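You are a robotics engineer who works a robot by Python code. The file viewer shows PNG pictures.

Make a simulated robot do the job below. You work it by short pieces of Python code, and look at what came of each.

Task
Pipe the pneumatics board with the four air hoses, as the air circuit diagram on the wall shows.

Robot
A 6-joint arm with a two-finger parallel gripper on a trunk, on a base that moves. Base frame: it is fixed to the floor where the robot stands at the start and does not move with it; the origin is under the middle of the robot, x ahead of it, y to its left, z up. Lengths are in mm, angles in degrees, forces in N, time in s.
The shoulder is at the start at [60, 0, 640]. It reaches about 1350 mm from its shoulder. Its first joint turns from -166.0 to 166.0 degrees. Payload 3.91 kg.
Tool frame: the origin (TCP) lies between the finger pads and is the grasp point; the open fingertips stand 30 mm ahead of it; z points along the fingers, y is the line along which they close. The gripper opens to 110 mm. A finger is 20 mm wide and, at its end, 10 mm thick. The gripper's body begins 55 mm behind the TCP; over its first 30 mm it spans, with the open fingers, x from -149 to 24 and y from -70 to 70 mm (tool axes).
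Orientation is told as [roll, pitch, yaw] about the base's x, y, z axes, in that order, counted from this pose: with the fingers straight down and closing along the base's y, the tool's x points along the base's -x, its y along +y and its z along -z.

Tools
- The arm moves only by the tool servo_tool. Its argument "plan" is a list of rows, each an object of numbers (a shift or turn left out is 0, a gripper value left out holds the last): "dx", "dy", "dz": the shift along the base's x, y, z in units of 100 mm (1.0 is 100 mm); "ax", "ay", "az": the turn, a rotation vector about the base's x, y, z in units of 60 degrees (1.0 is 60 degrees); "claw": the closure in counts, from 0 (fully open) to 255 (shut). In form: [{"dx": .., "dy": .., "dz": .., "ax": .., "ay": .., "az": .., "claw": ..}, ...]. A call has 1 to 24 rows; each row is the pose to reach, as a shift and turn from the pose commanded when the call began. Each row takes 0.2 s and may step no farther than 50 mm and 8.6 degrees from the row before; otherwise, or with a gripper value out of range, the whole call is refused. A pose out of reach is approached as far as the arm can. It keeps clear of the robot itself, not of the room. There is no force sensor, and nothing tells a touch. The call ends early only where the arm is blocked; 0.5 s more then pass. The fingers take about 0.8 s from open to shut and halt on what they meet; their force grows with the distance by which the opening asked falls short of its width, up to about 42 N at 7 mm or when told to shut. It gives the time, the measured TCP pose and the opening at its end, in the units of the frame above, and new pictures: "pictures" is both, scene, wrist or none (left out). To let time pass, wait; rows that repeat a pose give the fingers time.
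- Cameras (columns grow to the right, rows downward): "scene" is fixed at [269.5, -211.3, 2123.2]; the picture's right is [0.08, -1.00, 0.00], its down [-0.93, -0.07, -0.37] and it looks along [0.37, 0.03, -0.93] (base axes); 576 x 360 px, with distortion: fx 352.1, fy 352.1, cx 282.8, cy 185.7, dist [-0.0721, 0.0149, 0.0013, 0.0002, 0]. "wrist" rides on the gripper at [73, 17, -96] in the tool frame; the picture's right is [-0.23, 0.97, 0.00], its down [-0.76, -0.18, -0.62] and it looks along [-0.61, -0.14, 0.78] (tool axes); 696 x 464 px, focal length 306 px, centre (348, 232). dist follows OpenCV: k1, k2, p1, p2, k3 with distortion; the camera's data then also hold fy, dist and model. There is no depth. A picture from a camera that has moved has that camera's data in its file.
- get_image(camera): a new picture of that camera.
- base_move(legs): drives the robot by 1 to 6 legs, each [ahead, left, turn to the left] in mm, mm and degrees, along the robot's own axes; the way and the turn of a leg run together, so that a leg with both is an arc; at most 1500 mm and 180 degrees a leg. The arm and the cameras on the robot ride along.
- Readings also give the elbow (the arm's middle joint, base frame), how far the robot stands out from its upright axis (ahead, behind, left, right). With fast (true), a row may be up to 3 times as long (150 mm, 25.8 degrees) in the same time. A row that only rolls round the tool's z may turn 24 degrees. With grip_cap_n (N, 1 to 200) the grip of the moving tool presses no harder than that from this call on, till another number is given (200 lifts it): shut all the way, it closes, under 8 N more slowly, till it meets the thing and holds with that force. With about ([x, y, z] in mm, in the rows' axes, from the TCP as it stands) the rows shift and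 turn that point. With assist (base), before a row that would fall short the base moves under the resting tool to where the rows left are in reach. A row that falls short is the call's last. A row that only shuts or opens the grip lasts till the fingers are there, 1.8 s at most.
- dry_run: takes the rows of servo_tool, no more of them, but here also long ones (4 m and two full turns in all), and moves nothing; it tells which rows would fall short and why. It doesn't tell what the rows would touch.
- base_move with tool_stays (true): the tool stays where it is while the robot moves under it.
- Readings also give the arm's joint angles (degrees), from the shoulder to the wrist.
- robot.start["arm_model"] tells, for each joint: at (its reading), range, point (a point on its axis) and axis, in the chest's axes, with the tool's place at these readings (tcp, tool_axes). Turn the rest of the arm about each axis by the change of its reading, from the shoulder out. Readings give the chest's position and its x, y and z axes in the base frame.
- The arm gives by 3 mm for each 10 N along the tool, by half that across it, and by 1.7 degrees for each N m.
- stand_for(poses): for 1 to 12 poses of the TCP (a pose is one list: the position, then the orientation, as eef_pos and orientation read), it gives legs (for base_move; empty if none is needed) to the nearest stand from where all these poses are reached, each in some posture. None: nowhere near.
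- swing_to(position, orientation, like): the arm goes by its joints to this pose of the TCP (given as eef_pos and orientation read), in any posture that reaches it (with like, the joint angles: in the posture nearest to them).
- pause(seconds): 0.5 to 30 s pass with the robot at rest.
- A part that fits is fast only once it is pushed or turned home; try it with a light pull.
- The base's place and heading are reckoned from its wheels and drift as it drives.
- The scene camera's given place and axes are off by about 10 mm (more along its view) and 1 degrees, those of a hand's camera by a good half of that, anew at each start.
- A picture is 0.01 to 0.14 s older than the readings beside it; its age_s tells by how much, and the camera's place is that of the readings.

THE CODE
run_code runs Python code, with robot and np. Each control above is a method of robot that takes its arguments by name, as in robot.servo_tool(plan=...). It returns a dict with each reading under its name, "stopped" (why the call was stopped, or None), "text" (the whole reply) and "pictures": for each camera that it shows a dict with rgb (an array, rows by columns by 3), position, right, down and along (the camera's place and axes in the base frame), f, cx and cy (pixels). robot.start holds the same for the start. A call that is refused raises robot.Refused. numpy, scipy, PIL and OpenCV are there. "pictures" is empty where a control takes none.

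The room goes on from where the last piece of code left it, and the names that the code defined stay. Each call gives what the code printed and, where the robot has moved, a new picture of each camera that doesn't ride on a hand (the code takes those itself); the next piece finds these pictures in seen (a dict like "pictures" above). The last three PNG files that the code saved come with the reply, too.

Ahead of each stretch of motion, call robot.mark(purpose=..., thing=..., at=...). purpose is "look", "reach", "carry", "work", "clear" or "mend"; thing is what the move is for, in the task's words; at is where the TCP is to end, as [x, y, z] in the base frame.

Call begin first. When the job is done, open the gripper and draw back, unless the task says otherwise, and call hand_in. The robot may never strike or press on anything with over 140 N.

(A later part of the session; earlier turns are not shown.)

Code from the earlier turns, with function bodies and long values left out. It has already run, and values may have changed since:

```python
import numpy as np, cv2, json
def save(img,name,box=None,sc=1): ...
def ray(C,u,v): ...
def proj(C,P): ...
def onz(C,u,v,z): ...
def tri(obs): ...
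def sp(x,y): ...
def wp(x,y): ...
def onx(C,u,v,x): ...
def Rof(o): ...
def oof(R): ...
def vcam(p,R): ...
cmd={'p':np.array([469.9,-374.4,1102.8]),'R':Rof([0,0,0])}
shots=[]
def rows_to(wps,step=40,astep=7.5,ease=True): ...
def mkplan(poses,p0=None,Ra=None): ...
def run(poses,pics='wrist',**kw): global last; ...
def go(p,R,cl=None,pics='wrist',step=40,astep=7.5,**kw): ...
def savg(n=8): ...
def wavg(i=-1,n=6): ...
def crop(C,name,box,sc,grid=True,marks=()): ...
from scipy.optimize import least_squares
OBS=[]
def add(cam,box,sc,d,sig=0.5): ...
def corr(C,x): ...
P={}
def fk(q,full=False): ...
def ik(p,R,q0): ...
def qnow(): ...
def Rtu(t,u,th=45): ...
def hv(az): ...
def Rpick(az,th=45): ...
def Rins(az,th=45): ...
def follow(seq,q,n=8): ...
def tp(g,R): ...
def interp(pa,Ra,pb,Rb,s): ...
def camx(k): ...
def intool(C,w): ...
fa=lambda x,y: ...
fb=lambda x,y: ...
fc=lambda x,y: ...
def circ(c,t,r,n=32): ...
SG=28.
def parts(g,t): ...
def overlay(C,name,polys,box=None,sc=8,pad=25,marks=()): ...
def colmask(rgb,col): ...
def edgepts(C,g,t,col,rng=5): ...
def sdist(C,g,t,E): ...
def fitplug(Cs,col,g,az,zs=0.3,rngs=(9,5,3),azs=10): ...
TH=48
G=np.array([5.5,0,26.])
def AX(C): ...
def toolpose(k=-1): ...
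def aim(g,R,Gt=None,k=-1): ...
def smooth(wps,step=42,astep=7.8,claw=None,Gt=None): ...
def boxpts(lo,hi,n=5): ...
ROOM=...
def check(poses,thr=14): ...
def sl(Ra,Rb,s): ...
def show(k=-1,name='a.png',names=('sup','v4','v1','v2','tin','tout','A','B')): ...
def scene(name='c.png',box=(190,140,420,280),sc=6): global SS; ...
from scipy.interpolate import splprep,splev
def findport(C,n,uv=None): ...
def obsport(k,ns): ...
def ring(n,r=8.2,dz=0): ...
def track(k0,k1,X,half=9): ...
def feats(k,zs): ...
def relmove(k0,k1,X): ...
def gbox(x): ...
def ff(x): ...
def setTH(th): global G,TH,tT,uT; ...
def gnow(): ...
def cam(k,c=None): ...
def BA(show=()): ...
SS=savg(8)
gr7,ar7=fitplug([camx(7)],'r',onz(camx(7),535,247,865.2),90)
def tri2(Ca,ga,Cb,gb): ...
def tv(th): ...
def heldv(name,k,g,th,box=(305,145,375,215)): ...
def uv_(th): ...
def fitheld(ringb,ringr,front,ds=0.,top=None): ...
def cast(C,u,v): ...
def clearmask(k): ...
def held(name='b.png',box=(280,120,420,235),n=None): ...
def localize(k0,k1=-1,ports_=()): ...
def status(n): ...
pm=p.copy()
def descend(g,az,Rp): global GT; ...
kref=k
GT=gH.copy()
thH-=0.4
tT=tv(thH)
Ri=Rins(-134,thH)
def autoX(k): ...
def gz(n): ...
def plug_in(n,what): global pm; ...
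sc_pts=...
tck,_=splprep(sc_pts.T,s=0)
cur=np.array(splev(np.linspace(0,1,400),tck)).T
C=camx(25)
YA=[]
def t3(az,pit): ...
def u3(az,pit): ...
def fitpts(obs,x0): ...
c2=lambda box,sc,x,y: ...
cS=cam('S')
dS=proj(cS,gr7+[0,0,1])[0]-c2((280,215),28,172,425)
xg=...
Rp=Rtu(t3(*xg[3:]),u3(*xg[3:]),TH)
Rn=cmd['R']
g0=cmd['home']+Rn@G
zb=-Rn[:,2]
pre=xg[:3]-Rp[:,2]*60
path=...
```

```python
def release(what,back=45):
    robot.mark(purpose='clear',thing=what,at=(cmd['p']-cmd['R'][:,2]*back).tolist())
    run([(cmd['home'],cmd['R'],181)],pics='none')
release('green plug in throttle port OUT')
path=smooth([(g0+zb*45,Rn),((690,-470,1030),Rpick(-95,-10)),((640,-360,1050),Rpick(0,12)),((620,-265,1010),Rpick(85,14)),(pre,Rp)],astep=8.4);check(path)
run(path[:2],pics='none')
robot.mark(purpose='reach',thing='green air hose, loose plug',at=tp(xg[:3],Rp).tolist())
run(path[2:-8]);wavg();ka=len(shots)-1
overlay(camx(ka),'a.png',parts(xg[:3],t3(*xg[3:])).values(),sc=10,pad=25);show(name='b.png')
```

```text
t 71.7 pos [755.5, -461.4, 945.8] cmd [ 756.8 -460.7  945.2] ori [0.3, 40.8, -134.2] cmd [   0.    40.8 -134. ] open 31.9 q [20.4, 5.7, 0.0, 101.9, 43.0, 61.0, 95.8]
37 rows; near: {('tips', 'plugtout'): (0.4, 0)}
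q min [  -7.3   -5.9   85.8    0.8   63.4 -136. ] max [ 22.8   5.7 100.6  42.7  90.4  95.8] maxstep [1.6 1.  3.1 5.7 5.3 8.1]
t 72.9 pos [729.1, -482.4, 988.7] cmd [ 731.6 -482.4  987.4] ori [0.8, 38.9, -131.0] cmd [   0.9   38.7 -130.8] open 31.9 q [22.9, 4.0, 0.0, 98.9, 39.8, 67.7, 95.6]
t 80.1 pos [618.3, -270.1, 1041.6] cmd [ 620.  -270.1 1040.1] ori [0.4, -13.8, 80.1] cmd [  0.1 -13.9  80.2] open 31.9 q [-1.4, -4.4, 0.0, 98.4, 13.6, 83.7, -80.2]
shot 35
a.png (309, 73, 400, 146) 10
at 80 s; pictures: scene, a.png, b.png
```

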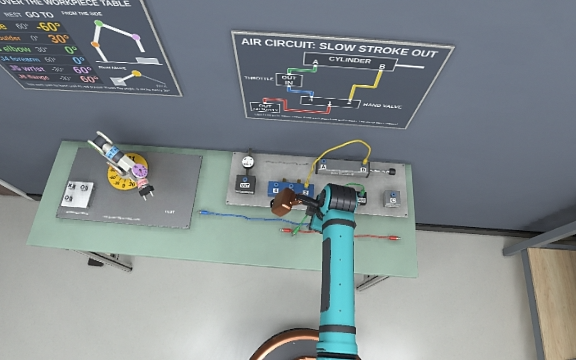

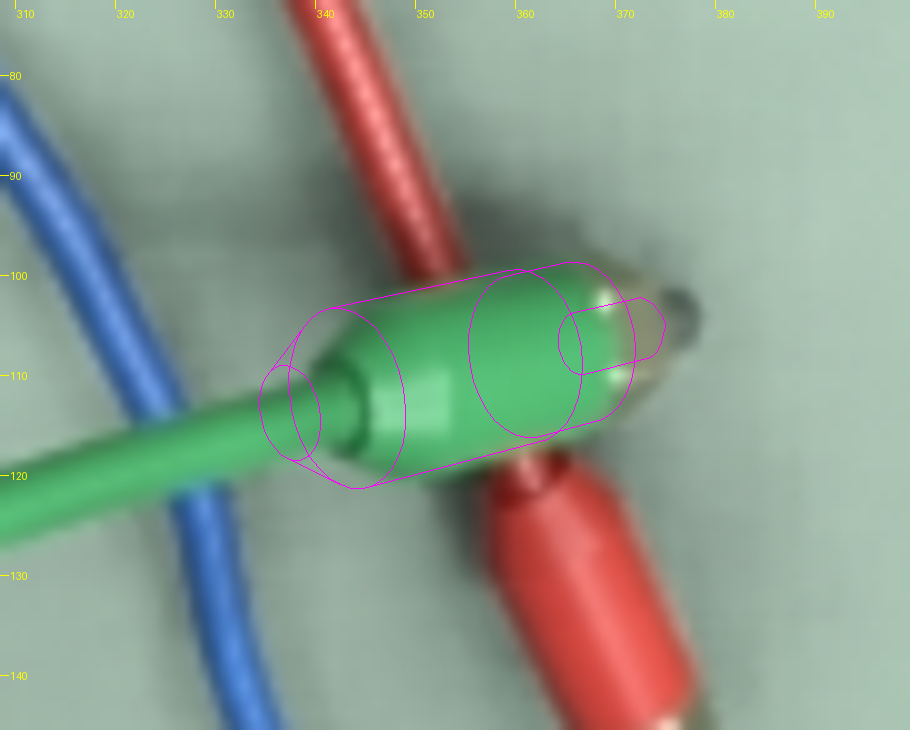

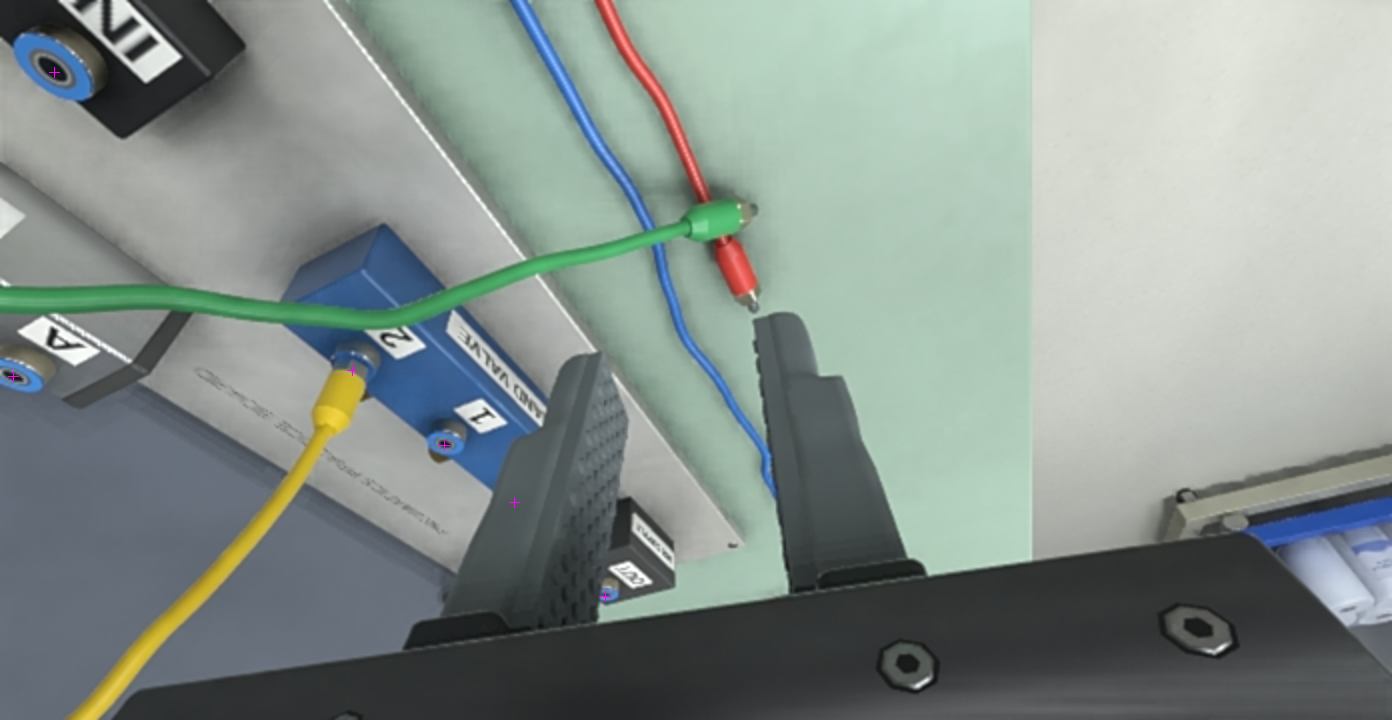

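```python
obsport(ka,['tin','v1','A'])
OBS[-3:]=[o[:4]+(0.6,) for o in OBS[-3:]]
BA(show=['A','tin','v1'])
og=[(camx(30),43.8,c2((0,130),9,115,488),1.),(camx(30),17,c2((0,130),9,163,585),1.3),(camx(ka),43.8,np.array([342.3,113.4]),.5),(camx(ka),2.5,np.array([375.6,104.3]),.4),(cS,1.5,c2((280,215),28,345,578)+dS,.7),(cS,44,c2((280,215),28,540,330)+dS,.9)]
xg=fitpts(og,xg)
Rp=Rtu(t3(*xg[3:]),u3(*xg[3:]),TH)
p,R=aim(xg[:3]-Rp[:,2]*36,Rp)
path=smooth([(xg[:3]-Rp[:,2]*65,sl(cmd['R'],Rp,.92)),(p+R@G,Rp)],step=30);check(path)
run(path);wavg();kb=len(shots)-1
overlay(camx(kb),'a.png',parts(xg[:3],t3(*xg[3:])).values(),sc=10,pad=25);show(name='b.png')
```

```text
tin pred [26.6 35.9] found [25.85, 34.15] dia mm [4.9 9.2]
v1 pred [221.8 222.3] found [221.99, 221.54] dia mm [3.8 6. ]
A pred [  6.4 187.9] found [6.1, 187.68] dia mm [3.4 8. ]
A [ 886.8 -299.   925.7] +- [1.4 0.7 1. ] [('S', 0.3), (1, 0.1), (2, 0.3), (35, 0.3)]
tin [ 772.  -357.1  908. ] +- [0.7 0.6 0.8] [(1, 0.2), ('S', 0.1), (2, 0.1), (8, 0.0), (29, 0.0), (35, 0.2)]
v1 [ 778.7 -185.6  915.3] +- [0.7 0.5 0.7] [('S', 0.1), (1, 0.2), (2, 0.1), (7, 0.1), (14, 0.1), (15, 0.0), (35, 0.1)]
rms 0.53 W [3.38, 0.29, 6.8, -0.15, -0.45, -0.16] B [1.89, -0.28, 0.12] last [-0.17, 0.22, 0.24, -0.04, -0.0, 0.01]
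pose [ 622.6 -217.7  875.7  142.8   39.9] res [-0.3  0.7  0.4  1.2 -0.6  0.2 -0.1  0.1 -1.4  0.1 -1.8  0.5] tip [ 605.5 -204.7  857.8]
10 rows; near: {}
q min [  -8.3   -3.6   97.     7.3   82.7 -136.1] max [ -1.6   1.5 103.   13.7  86.5 -83.7] maxstep [0.9 0.9 1.9 1.1 1.7 6.5]
t 82.7 pos [627.0, -220.5, 937.9] cmd [ 627.4 -221.5  936.8] ori [0.5, -10.3, 142.7] cmd [  0.  -10.1 142.8] open 31.9 q [-8.4, 1.3, 0.0, 102.8, 7.0, 83.3, -135.8]
shot 36
a.png (301, 104, 384, 193) 10
at 83 s; pictures: scene, a.png, b.png
```

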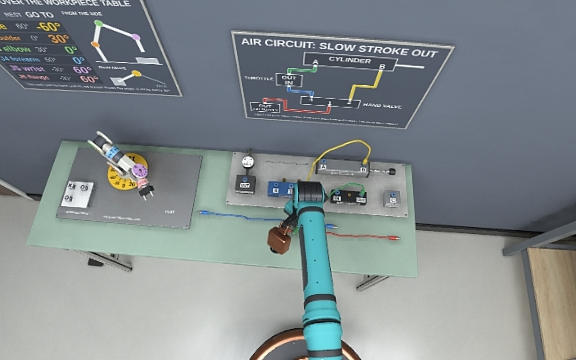

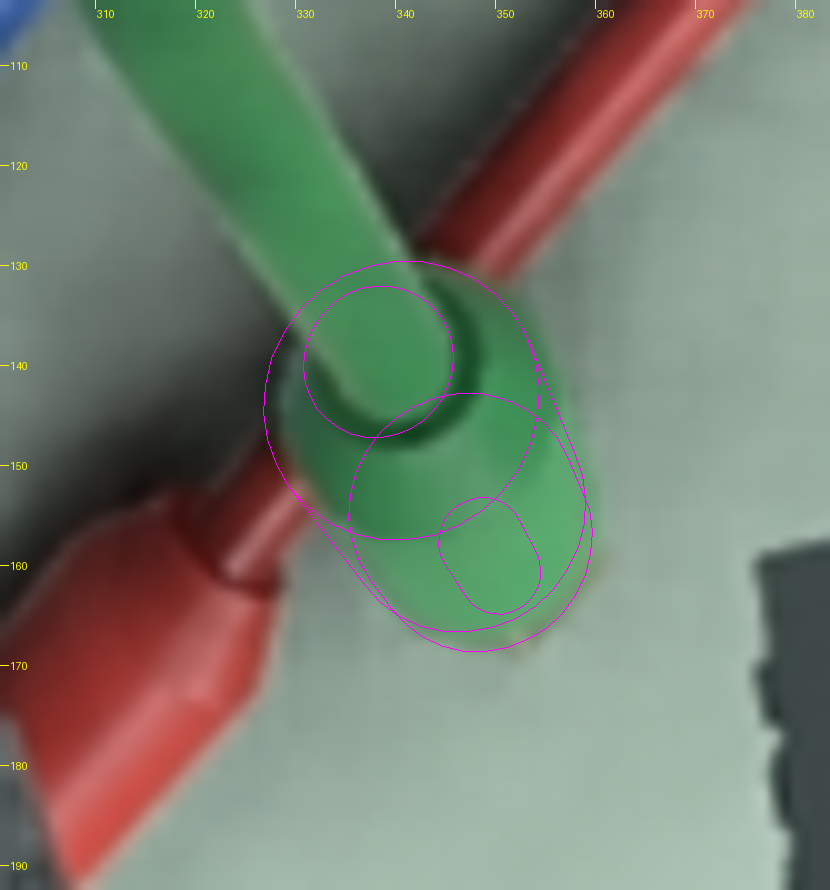

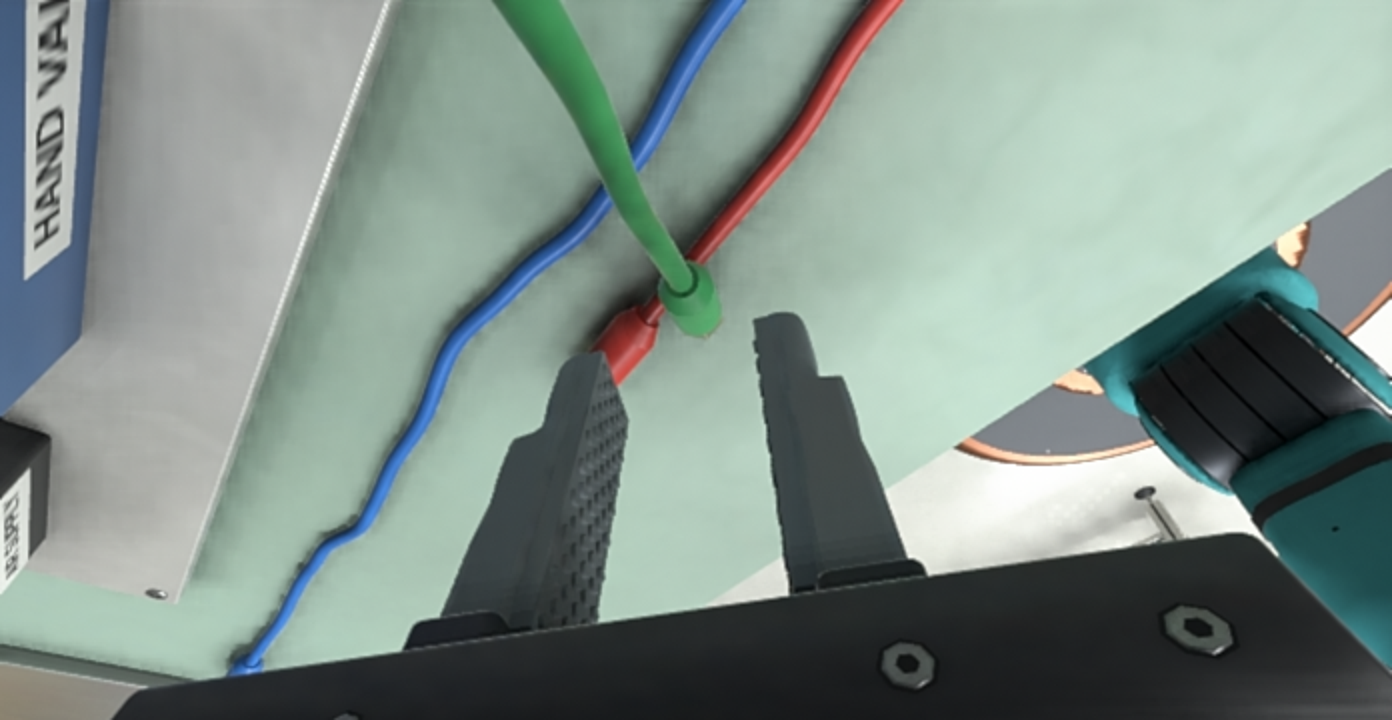

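```python
og2=[(camx(ka),43.8,np.array([342.3,113.4]),1.),(camx(ka),2.5,np.array([375.6,104.3]),1.),(camx(kb),43.8,np.array([340.2,140.1]),.3),(camx(kb),17,np.array([348.4,155.6]),.4)]
xg=fitpts(og2,xg)
tg=t3(*xg[3:]);Rp=Rtu(tg,u3(*xg[3:]),TH)
gt=xg[:3]-tg*1.5
p,R=aim(gt,Rp)
run(rows_to([(p-R[:,2]*8,R,191),(p,R,None)],step=15));wavg();GT=G.copy();pp,RR=toolpose();print('G at',pp+RR@G,gt);held('a.png')
```

```text
pose [ 622.2 -218.5  877.2  142.5   39.2] res [-0.4 -0.2  0.5  0.2  0.   0.1 -0.  -0.2] tip [ 605.  -205.3  859.5]
t 84.0 pos [621.2, -219.1, 905.5] cmd [ 621.7 -219.4  904.6] ori [0.5, -11.0, 142.2] cmd [  0.  -10.8 142.5] open 28.0 q [-8.6, 1.6, 0.0, 106.1, 7.6, 80.3, -135.7]
shot 37
G at [ 622.6 -218.8  878. ] [ 623.2 -219.3  878.2]
a.png (280, 120, 420, 235) 8
at 84 s; pictures: scene, a.png
```

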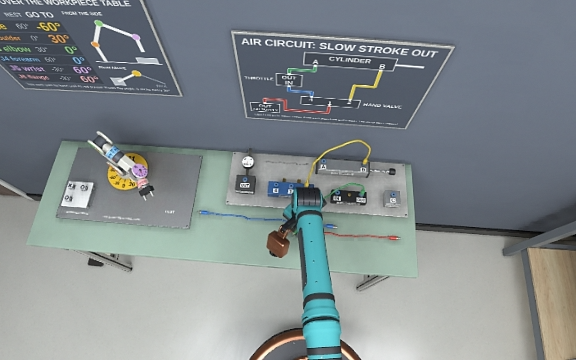

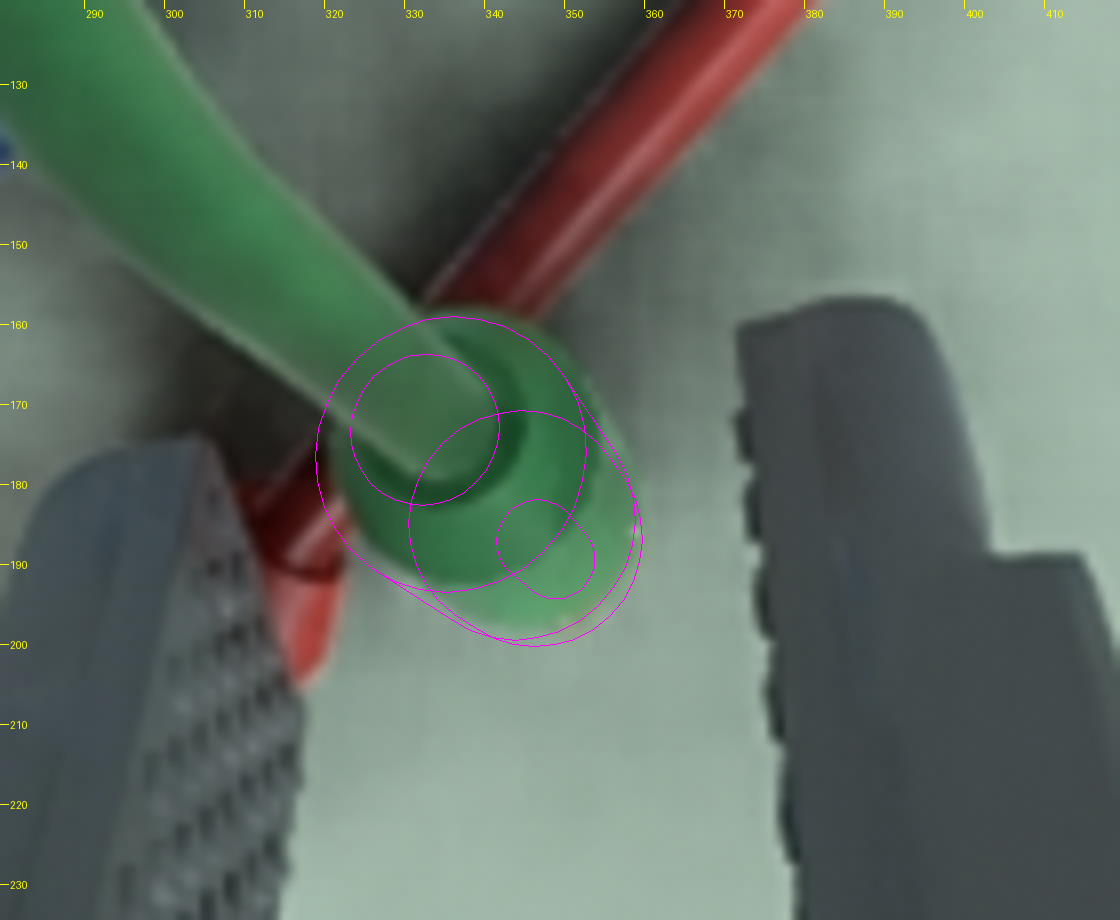

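```python
r=run([(cmd['p'],cmd['R'],255)]);wavg();kg=len(shots)-1
g0=gnow();Rg=cmd['R'];AZ=174;Ri=Rins(AZ,TH+.5)
hov=P['A']+[0,0,42]+hv(AZ)*29+[-2,-1.5,-1]
path=smooth([(g0+[8,-8,45],sl(Rg,Ri,.15)),((690,-285,972),sl(Rg,Ri,.8)),((770,-303,972),Ri),(hov,Ri)],step=24,astep=6.5)
fin=[(tp(P['A']+[0,0,17],Ri),Ri,None)]
check(path+fin,thr=25)
print(robot.dry_run(plan=mkplan(path[:23]+fin))['text']);heldv('a.png',kg,G,TH)
```

```text
t 84.6 pos [620.8, -218.9, 905.3] cmd [ 621.7 -219.4  904.6] ori [0.4, -10.9, 142.3] cmd [  0.  -10.8 142.5] open 12.4 q [-8.7, 1.5, 0.0, 106.2, 7.6, 80.0, -135.7]
shot 38
17 rows; near: {('gopro', 'valve'): (23.6, 16), ('gopro', 'plugv2'): (24.2, 16), ('tips', 'cyl'): (14.7, 16), ('tips', 'pA'): (5.1, 16)}
q min [  -9.4   -7.    96.2  -10.5   36.  -164.1] max [  -4.     9.1  108.6    7.    79.6 -136.8] maxstep [0.9 3.3 2.4 2.8 5.8 3.1]
every row is in reach
a.png (305, 145, 375, 215) 13
at 85 s; pictures: scene, a.png
```

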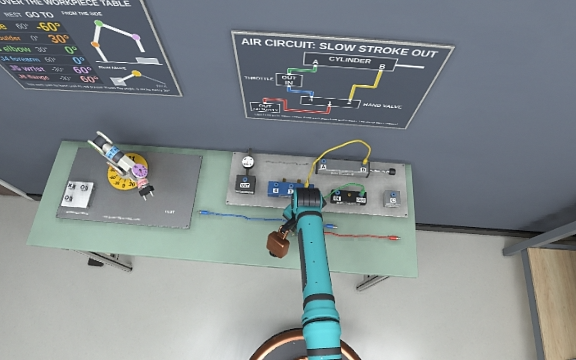

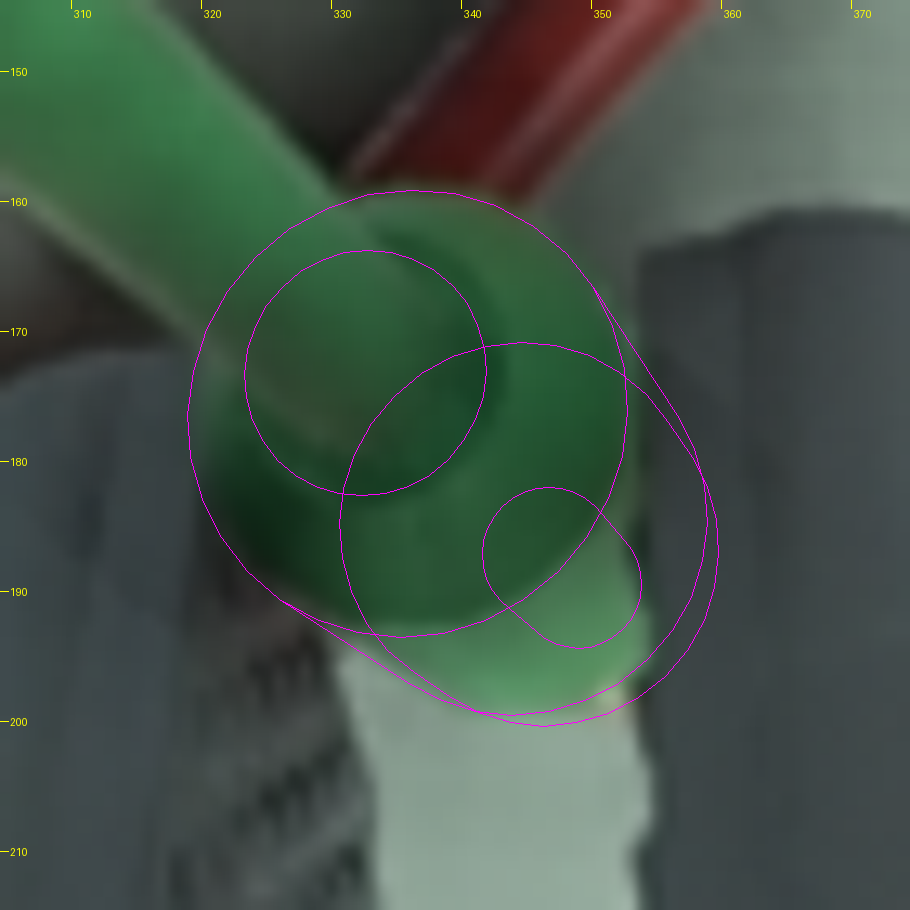

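```python
robot.mark(purpose='carry',thing='green air hose to cylinder port A',at=fin[0][0].tolist())
run(path);wavg();k=len(shots)-1;show();heldv('b.png',k,G,TH);scene(box=(250,110,420,260),sc=7)
```

```text
t 88.3 pos [834.2, -293.7, 984.4] cmd [ 835.2 -295.3  983.4] ori [0.0, 39.2, 173.5] cmd [  0.   39.5 174. ] open 12.4 q [-4.5, 5.3, 0.0, 97.9, -10.9, 38.3, -163.1]
shot 39
b.png (305, 145, 375, 215) 13
at 88 s; pictures: scene, a.png, b.png, c.png
```

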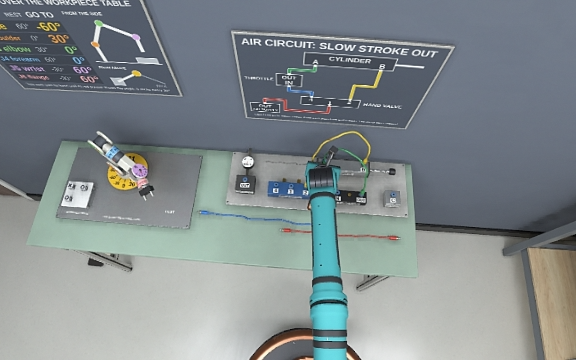

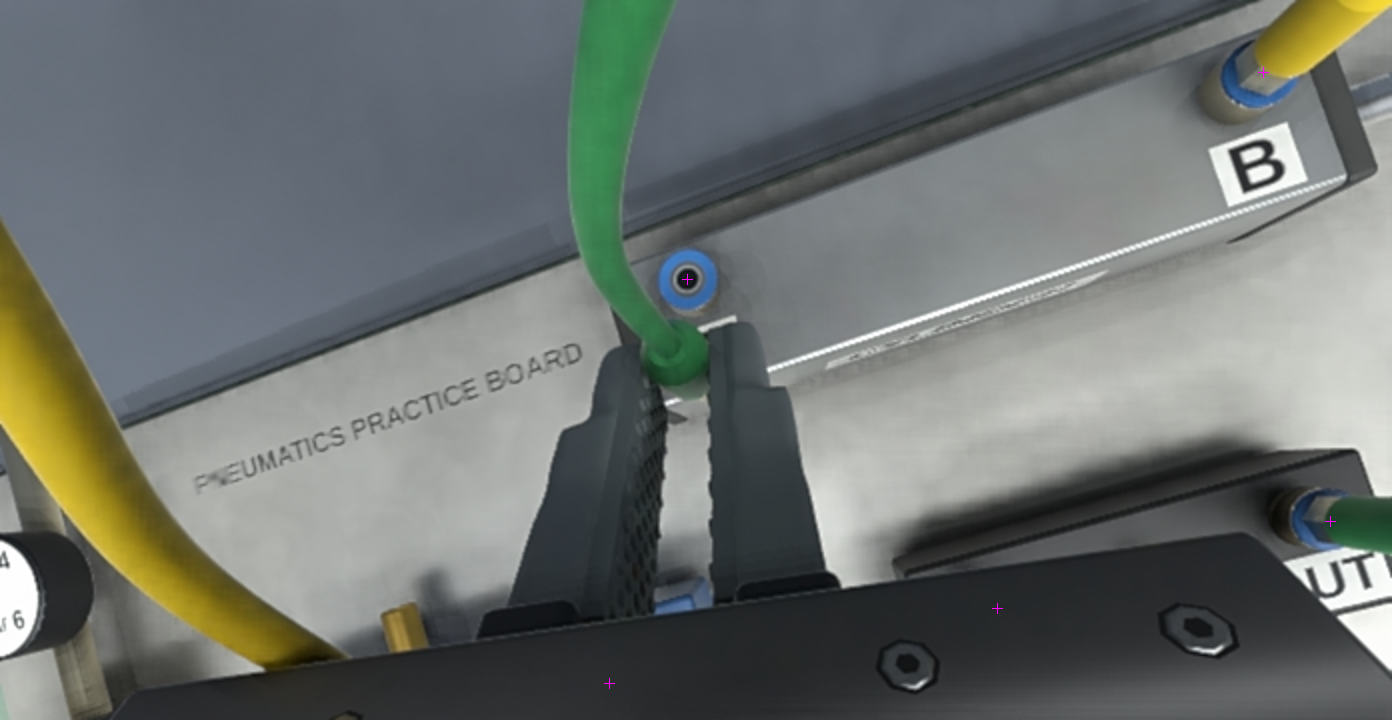

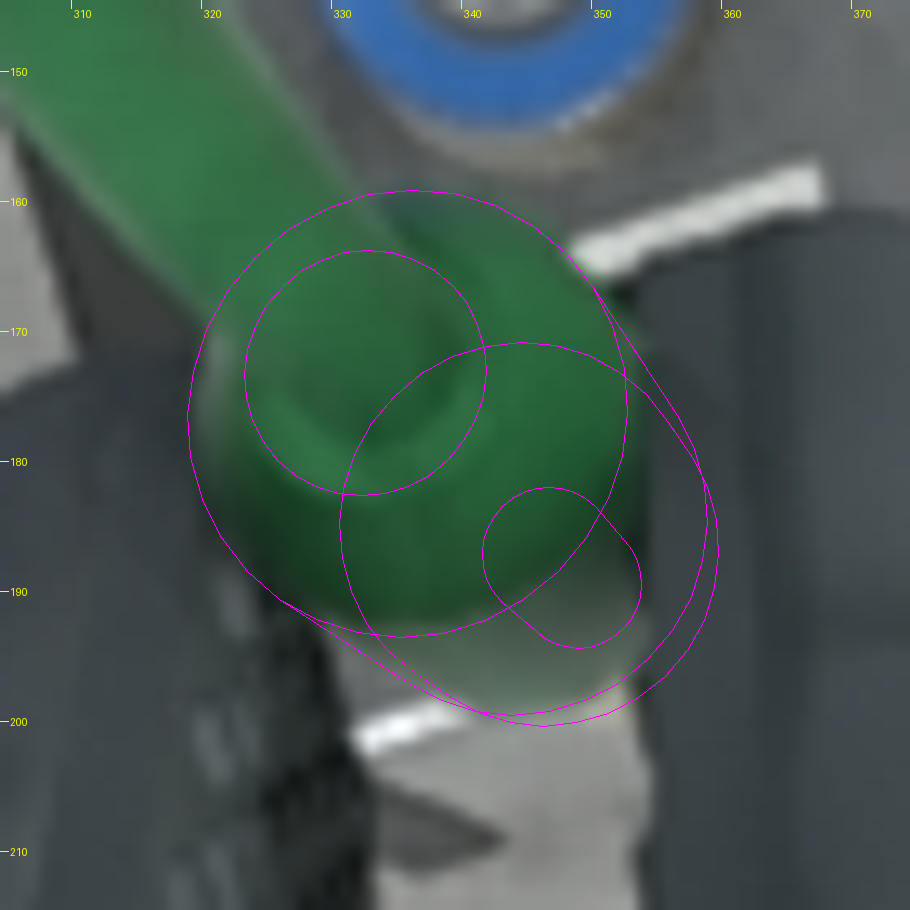

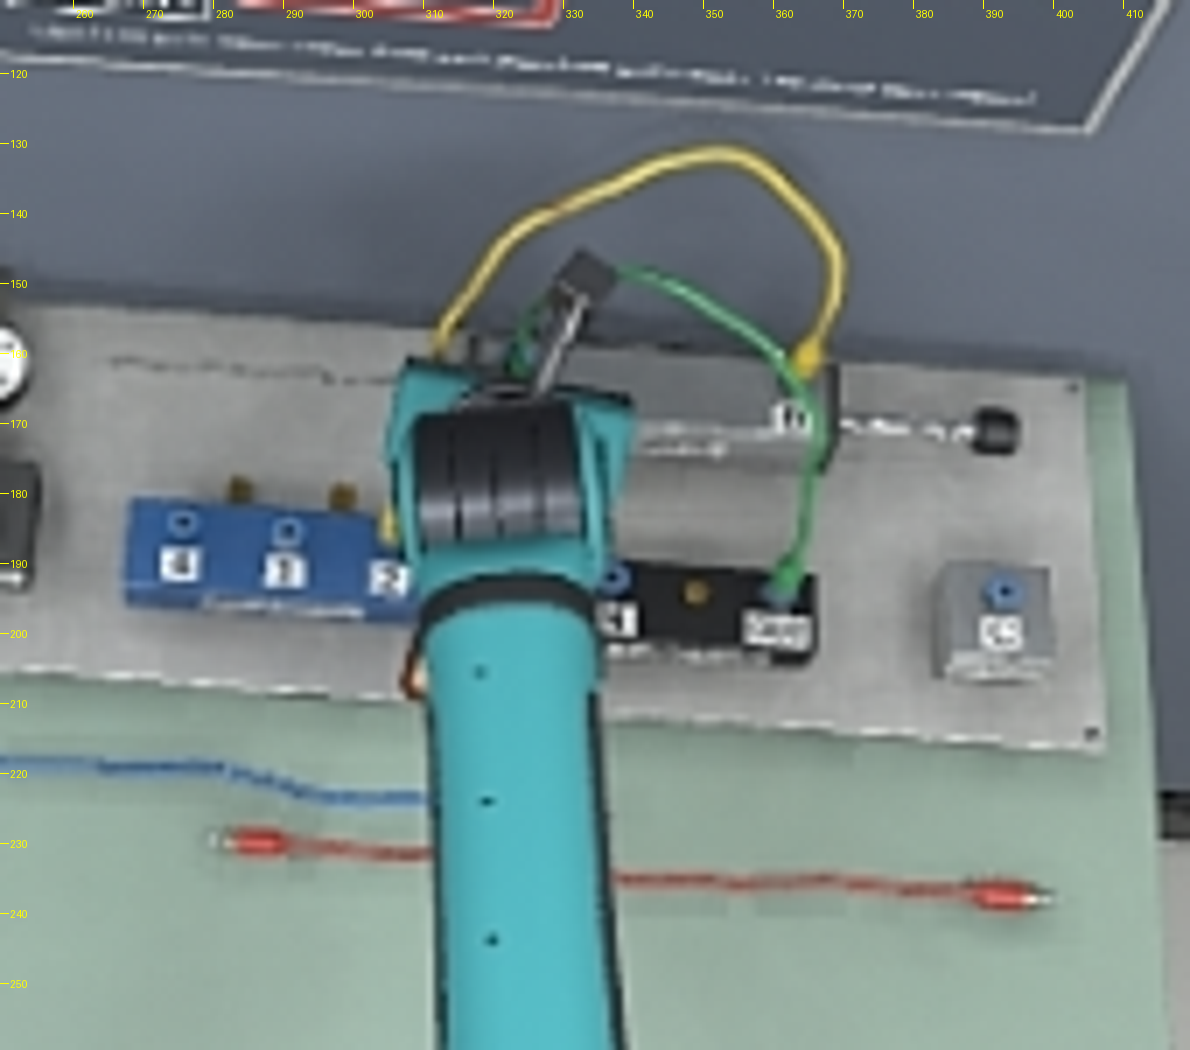

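```python
def hover(n,az,ringb,ringr,front,ds,others=(),also=()):
    global kref,GT,tT,Ri,thH
    kref=len(shots)-1;obsport(kref,[n]+list(also));BA(show=[n])
    gH,thH=fitheld(ringb,ringr,front,ds=ds);GT=gH.copy();thH-=0.4;tT=tv(thH);Ri=Rins(az,thH)
    p,R=aim(P[n]+[0,0,28+6],Ri,GT)
    path=smooth([(p+R@G+[0,0,4]+hv(az)*5,R),(p+R@G,R)],step=16,astep=5);check(path+[(p+[0,0,-17],R,None)])
    run(path);wavg();status(n);localize(kref,ports_=others);status(n);held(n=n);show(name='c.png')
hover('A',AZ,182.8,343.2,199.3,2.5)
```

```text
A pred [343.3 139.1] found [343.22, 139.0] dia mm [5.9 6.2]
A [ 886.8 -299.   925.7] +- [1.1 0.7 1. ] [('S', 0.3), (1, 0.1), (2, 0.3), (35, 0.3), (39, 0.0)]
rms 0.52 W [3.38, 0.29, 6.8, -0.15, -0.45, -0.16] B [1.89, -0.27, 0.12] last [0.01, 0.01, 0.0, -0.0, 0.0, 0.0]
held du,th,dy [-0.4, 50.01, -0.05]
4 rows; near: {('tips', 'pA'): (8.4, 3)}
q min [  -4.2    6.5   95.1  -10.8   35.2 -164.3] max [  -3.9    8.7   96.9  -10.3   37.7 -163.7] maxstep [0.2 1.3 1.5 0.4 1.7 0.5]
t 89.2 pos [861.7, -296.3, 980.1] cmd [ 864.9 -298.5  979.5] ori [0.3, 40.4, 173.9] cmd [  0.   40.4 174. ] open 12.4 q [-4.2, 7.8, 0.0, 95.5, -11.5, 37.2, -163.0]
shot 40
G rel port: cam [-1.3  1.1 35.5] eef [-1.9  1.9 35.5] cmd [-0.5 -1.7 34.9] axis [-0.001, -0.004, -1.0]
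localize 29 pts, median 0.12 shift [-0.06, 0.33, -0.22, -0.05, 0.02, -0.06]
G rel port: cam [-1.7  1.2 35.7] eef [-1.9  1.9 35.5] cmd [-0.5 -1.7 34.9] axis [-0.002, -0.004, -1.0]
b.png (280, 120, 420, 235) 8
at 89 s; pictures: scene, b.png, c.png
```

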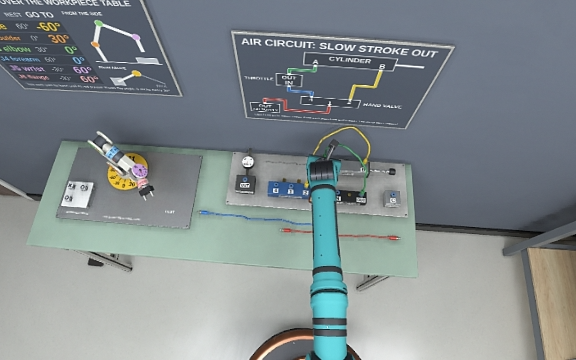

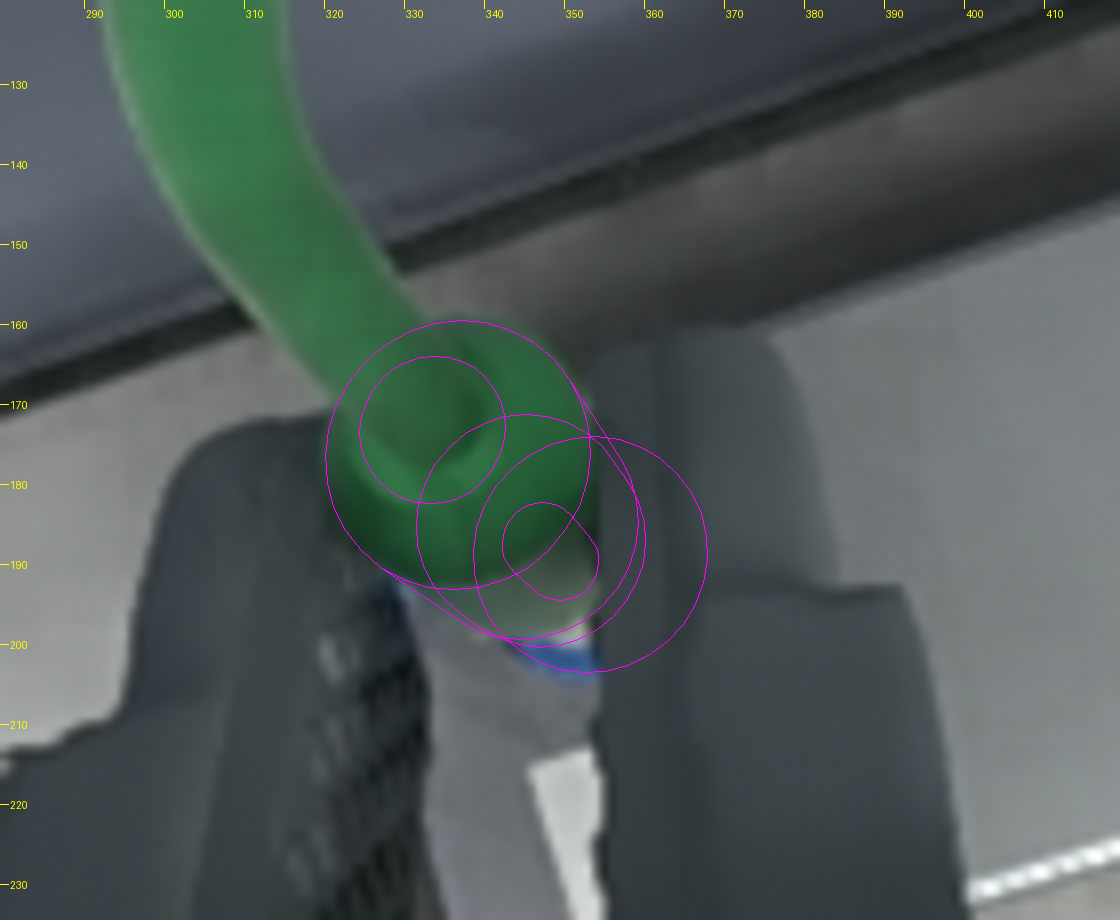

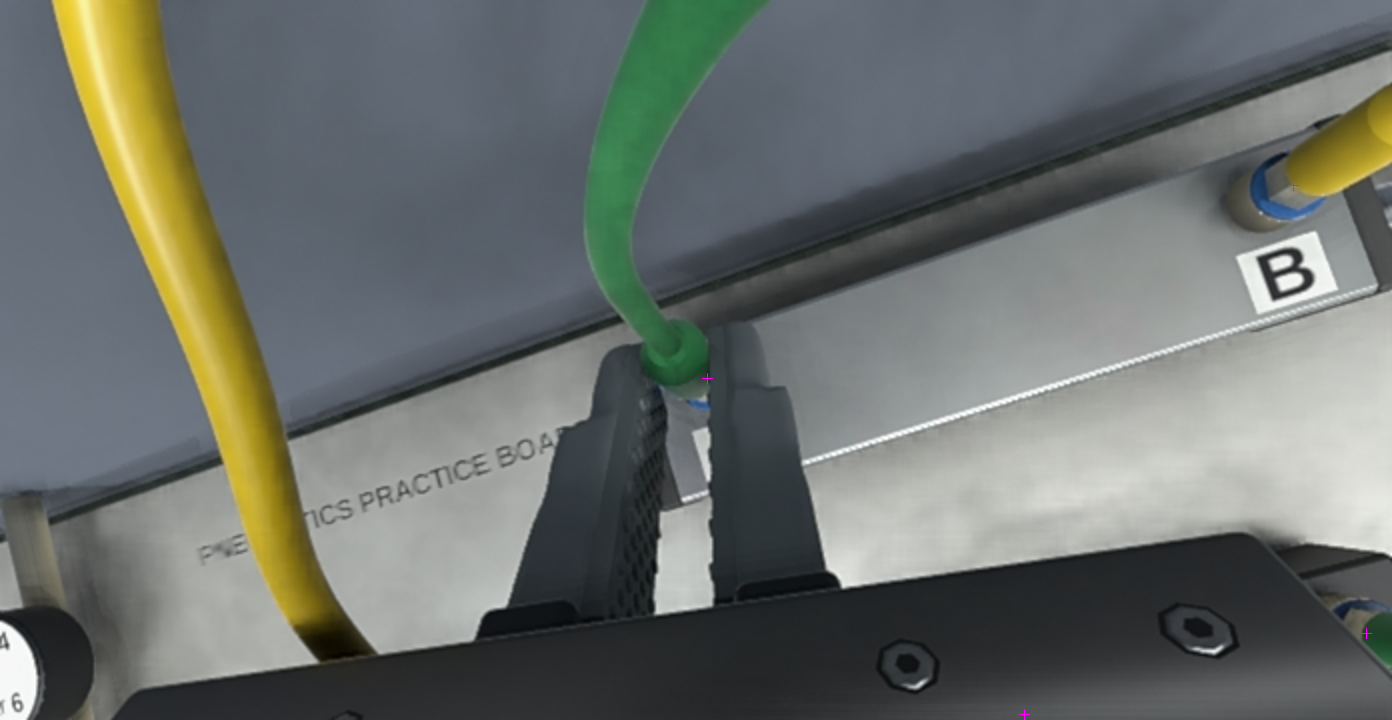

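```python
print(plug_in('A','green plug, push home in cylinder port A'))
show(name='c.png')
```

```text
t 90.6 pos [864.6, -298.8, 969.2] cmd [ 866.6 -299.7  963.3] ori [0.0, 40.7, 173.8] cmd [  0.   40.4 174. ] open 12.4 q [-4.1, 8.2, 0.0, 96.4, -11.5, 35.5, -163.0]
shot 41
G rel port: cam [ 0.5 -0.2 24.3] eef [ 1.1 -0.5 24.7] cmd [ 1.2 -3.  18.7] axis [0.004, 0.0, -1.0]
a.png (280, 120, 420, 235) 8
t 91.5 pos [862.7, -299.0, 963.2] cmd [ 866.6 -299.7  953.3] ori [0.0, 41.4, 173.7] cmd [  0.   40.4 174. ] open 12.4 q [-4.0, 8.2, 0.0, 97.3, -11.7, 34.1, -162.6]
shot 42
G rel port: cam [-0.7 -1.9 18.9] eef [-0.6 -0.7 19. ] cmd [ 1.2 -3.   8.7] axis [0.016, -0.001, -1.0]
41 42 G moved [0.03, -1.03, -5.69] rot [-0.02, -0.34, 0.0] res 53.14
t 91.8 pos [862.7, -299.0, 963.2] cmd [ 866.6 -299.7  951.3] ori [0.0, 41.4, 173.7] cmd [  0.   40.4 174. ] open 12.4 q [-4.0, 8.2, 0.0, 97.3, -11.7, 34.0, -162.7]
shot 43
42 43 G moved [-0.11, 0.19, 0.05] rot [0.26, -0.1, -0.12] res 126.06
G rel port: cam [-0.7 -2.  18.8] eef [-0.6 -0.7 19. ] cmd [ 1.2 -3.   6.7] axis [0.017, -0.001, -1.0]
b.png (280, 120, 420, 235) 8
home at 18.91040027535837
t 92.7 pos [865.4, -298.2, 964.6] cmd [ 866.6 -299.7  965.7] ori [0.2, 40.0, 173.9] cmd [  0.   40.4 174. ] open 12.4 q [-4.1, 8.4, 0.0, 96.5, -11.3, 36.0, -163.1]
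shot 44
43 44 G moved [0.5, -0.79, -0.14] rot [-1.24, 0.23, 0.26] res 28.61
G rel port: cam [-0.2 -0.6 19.2] eef [ 1.7  0.1 19.9] cmd [ 1.2 -3.  21.1] axis [-0.009, -0.004, -1.0]
True
at 93 s; pictures: scene, a.png, b.png, c.png
```

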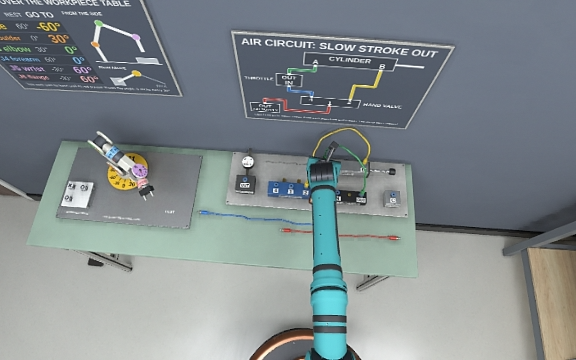

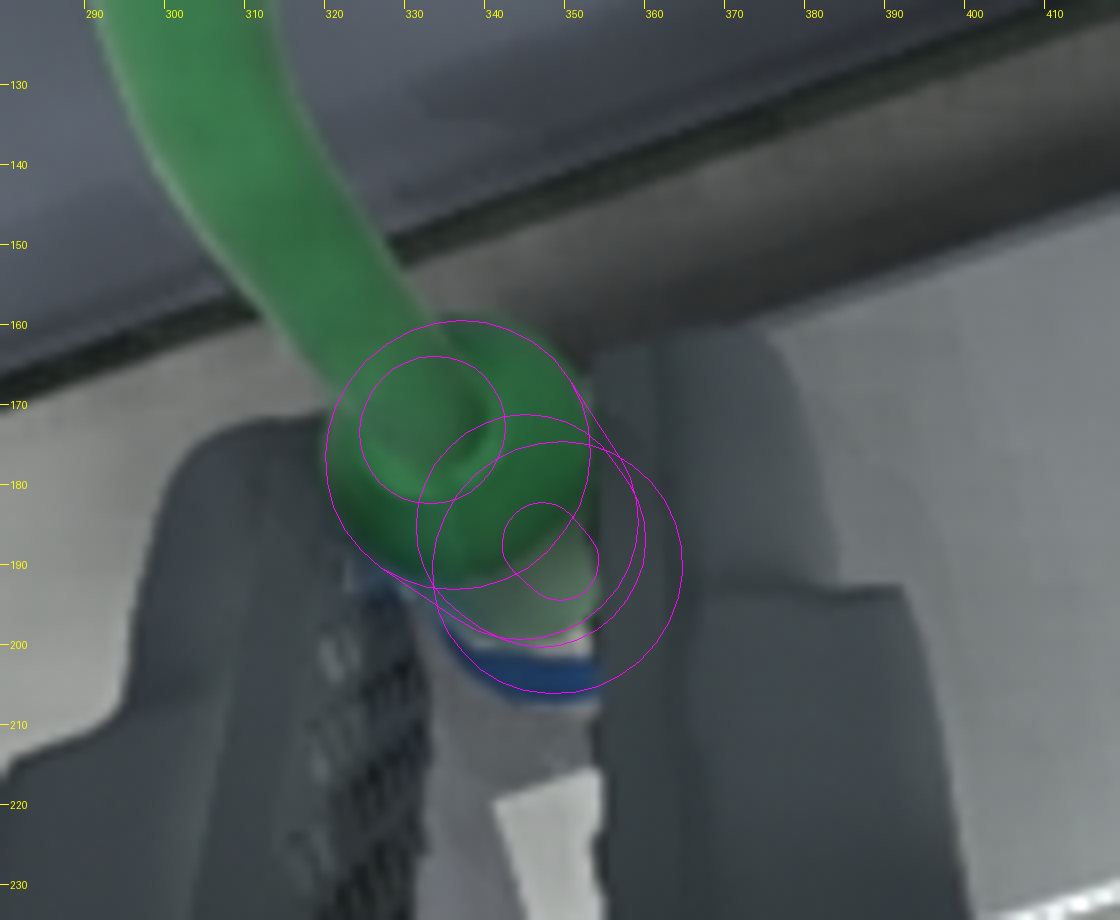

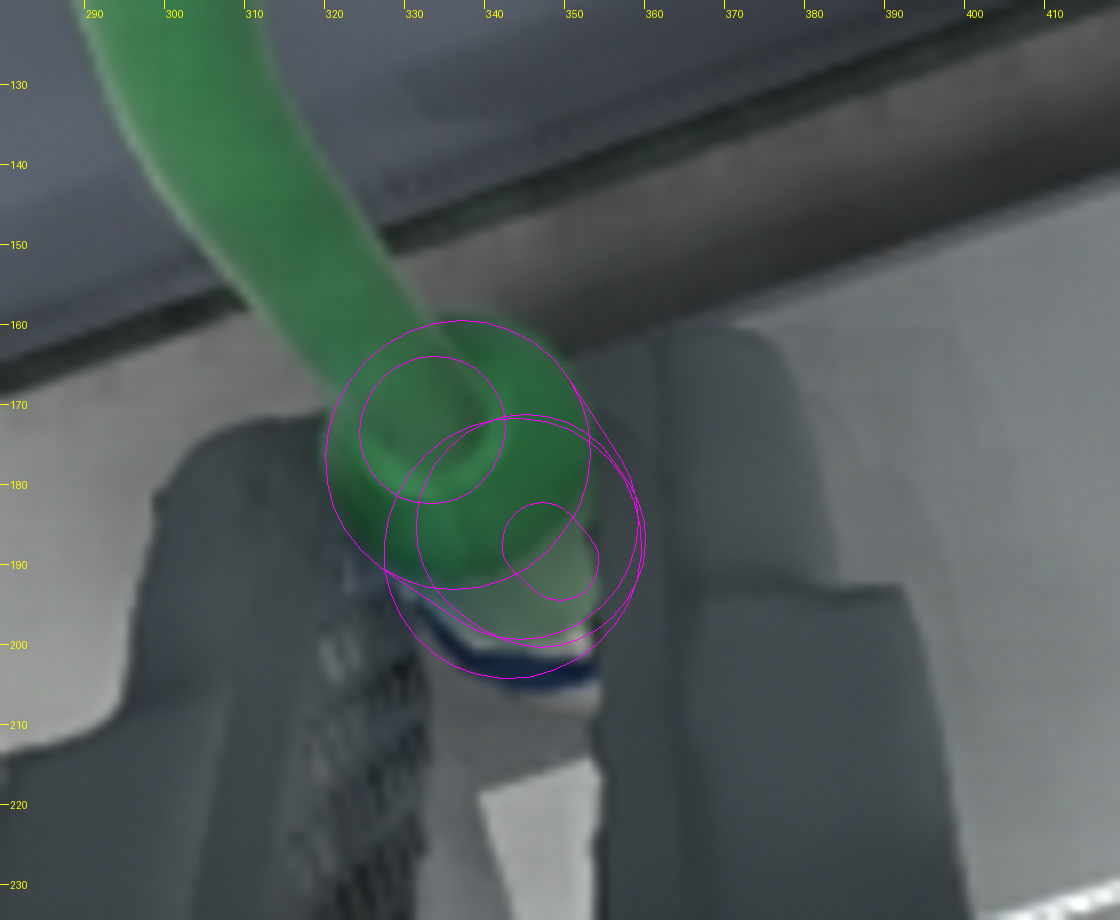

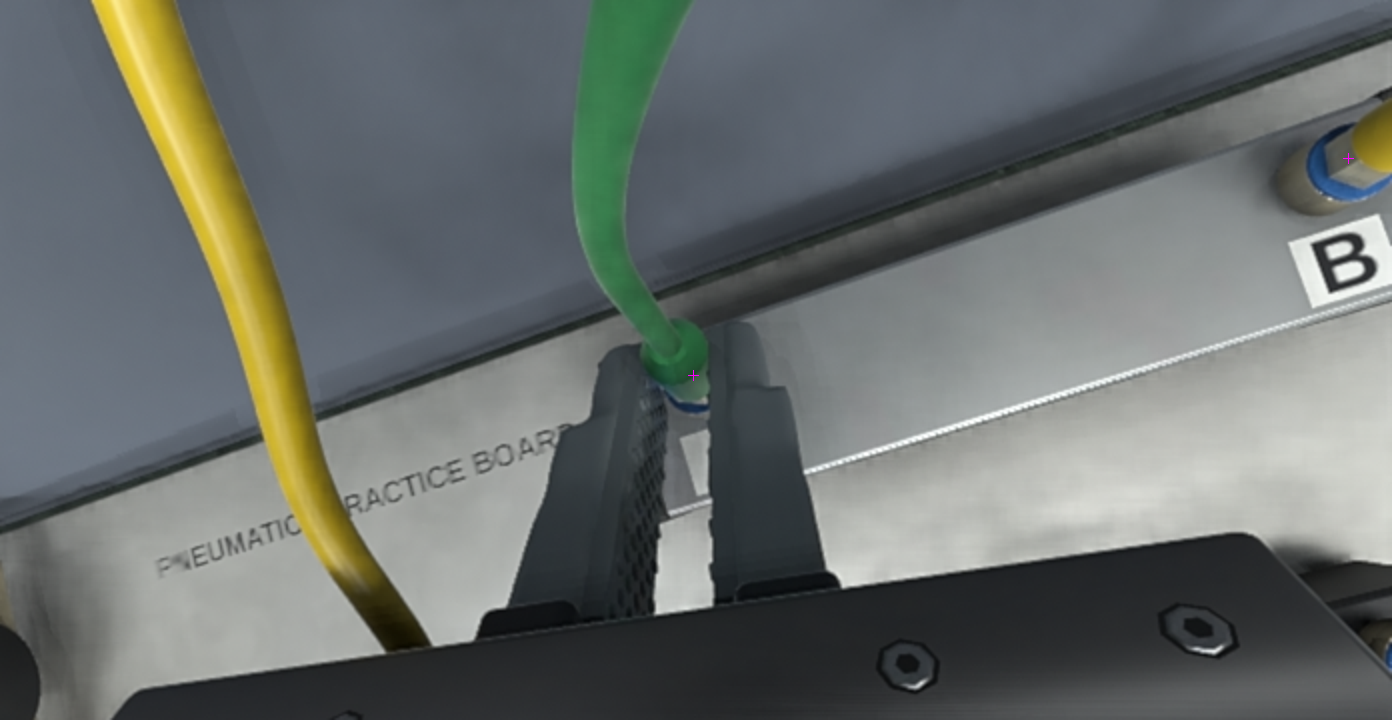

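```python
ROOM['plugA']=(P['A']-[7,7,0],P['A']+[7,7,36])
setTH(48)
gr,ar=fitplug([camx(ka)],'r',gr7,91,rngs=(5,3));gr36,ar36=fitplug([camx(kb)],'r',gr7,91,rngs=(5,3))
release('green plug in cylinder port A')
Rn=cmd['R'];g0=gnow();Rp=Rpick(91,TH)
gr=np.array([623,-184.5,865.5])
p,R=aim(gr-hv(91)*12+[0,0,34],Rp)
path=smooth([(g0+hv(AZ)*45+[0,0,8],Rn),((750,-288,982),Rn),((650,-235,960),sl(Rn,Rp,.7)),(p+R@G,Rp)],astep=8.2);check(path)
run(path[:4],pics='none')
robot.mark(purpose='reach',thing='red air hose, left plug',at=tp(gr,Rp).tolist())
run(path[4:]);wavg();Cn=camx(len(shots)-1)
g1,a1=fitplug([Cn],'r',gr,91,rngs=(12,6,3));print(tri2(camx(7),gr7,Cn,g1))
overlay(Cn,'b.png',parts(g1,hv(a1)).values(),sc=8,pad=30);show();scene(box=(190,110,420,280))
```

```text
plug [622.85, -184.87, 865.2, 91.44, -0.08] [45] rms px 0.18
plug [622.93, -185.62, 865.18, 92.6, 0.06] [43] rms px 0.26
t 93.8 pos [865.0, -298.9, 963.7] cmd [ 866.6 -299.7  962.7] ori [0.0, 40.3, 173.7] cmd [  0.   40.4 174. ] open 31.6 q [-4.0, 8.3, 0.0, 96.6, -11.3, 35.5, -163.1]
19 rows; near: {('tips', 'plugA'): (6.2, 0)}
q min [  -6.2   -5.    98.4  -12.5   35.2 -163.4] max [   3.7    6.9  113.1   49.3   78.9 -110.9] maxstep [1.  3.9 3.6 5.1 5.6 3.8]
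t 95.2 pos [729.3, -285.6, 999.4] cmd [ 729.8 -286.   998.2] ori [0.1, 40.4, 173.8] cmd [  0.   40.4 174. ] open 31.6 q [-6.5, -4.9, 0.0, 107.8, -13.4, 38.0, -159.8]
t 98.9 pos [623.2, -213.7, 922.0] cmd [ 624.9 -214.4  919.9] ori [0.5, -48.1, 90.7] cmd [  0. -48.  91.] open 31.6 q [3.6, -0.1, 0.0, 113.1, 49.2, 78.6, -110.4]
shot 45
plug [621.63, -180.81, 865.51, 90.88, 0.22] [63] rms px 0.19
(array([ 622.5, -184.4,  866.6]), [1.3, 1.3])
b.png (286, 64, 382, 172) 8
at 99 s; pictures: scene, b.png, a.png, c.png
```

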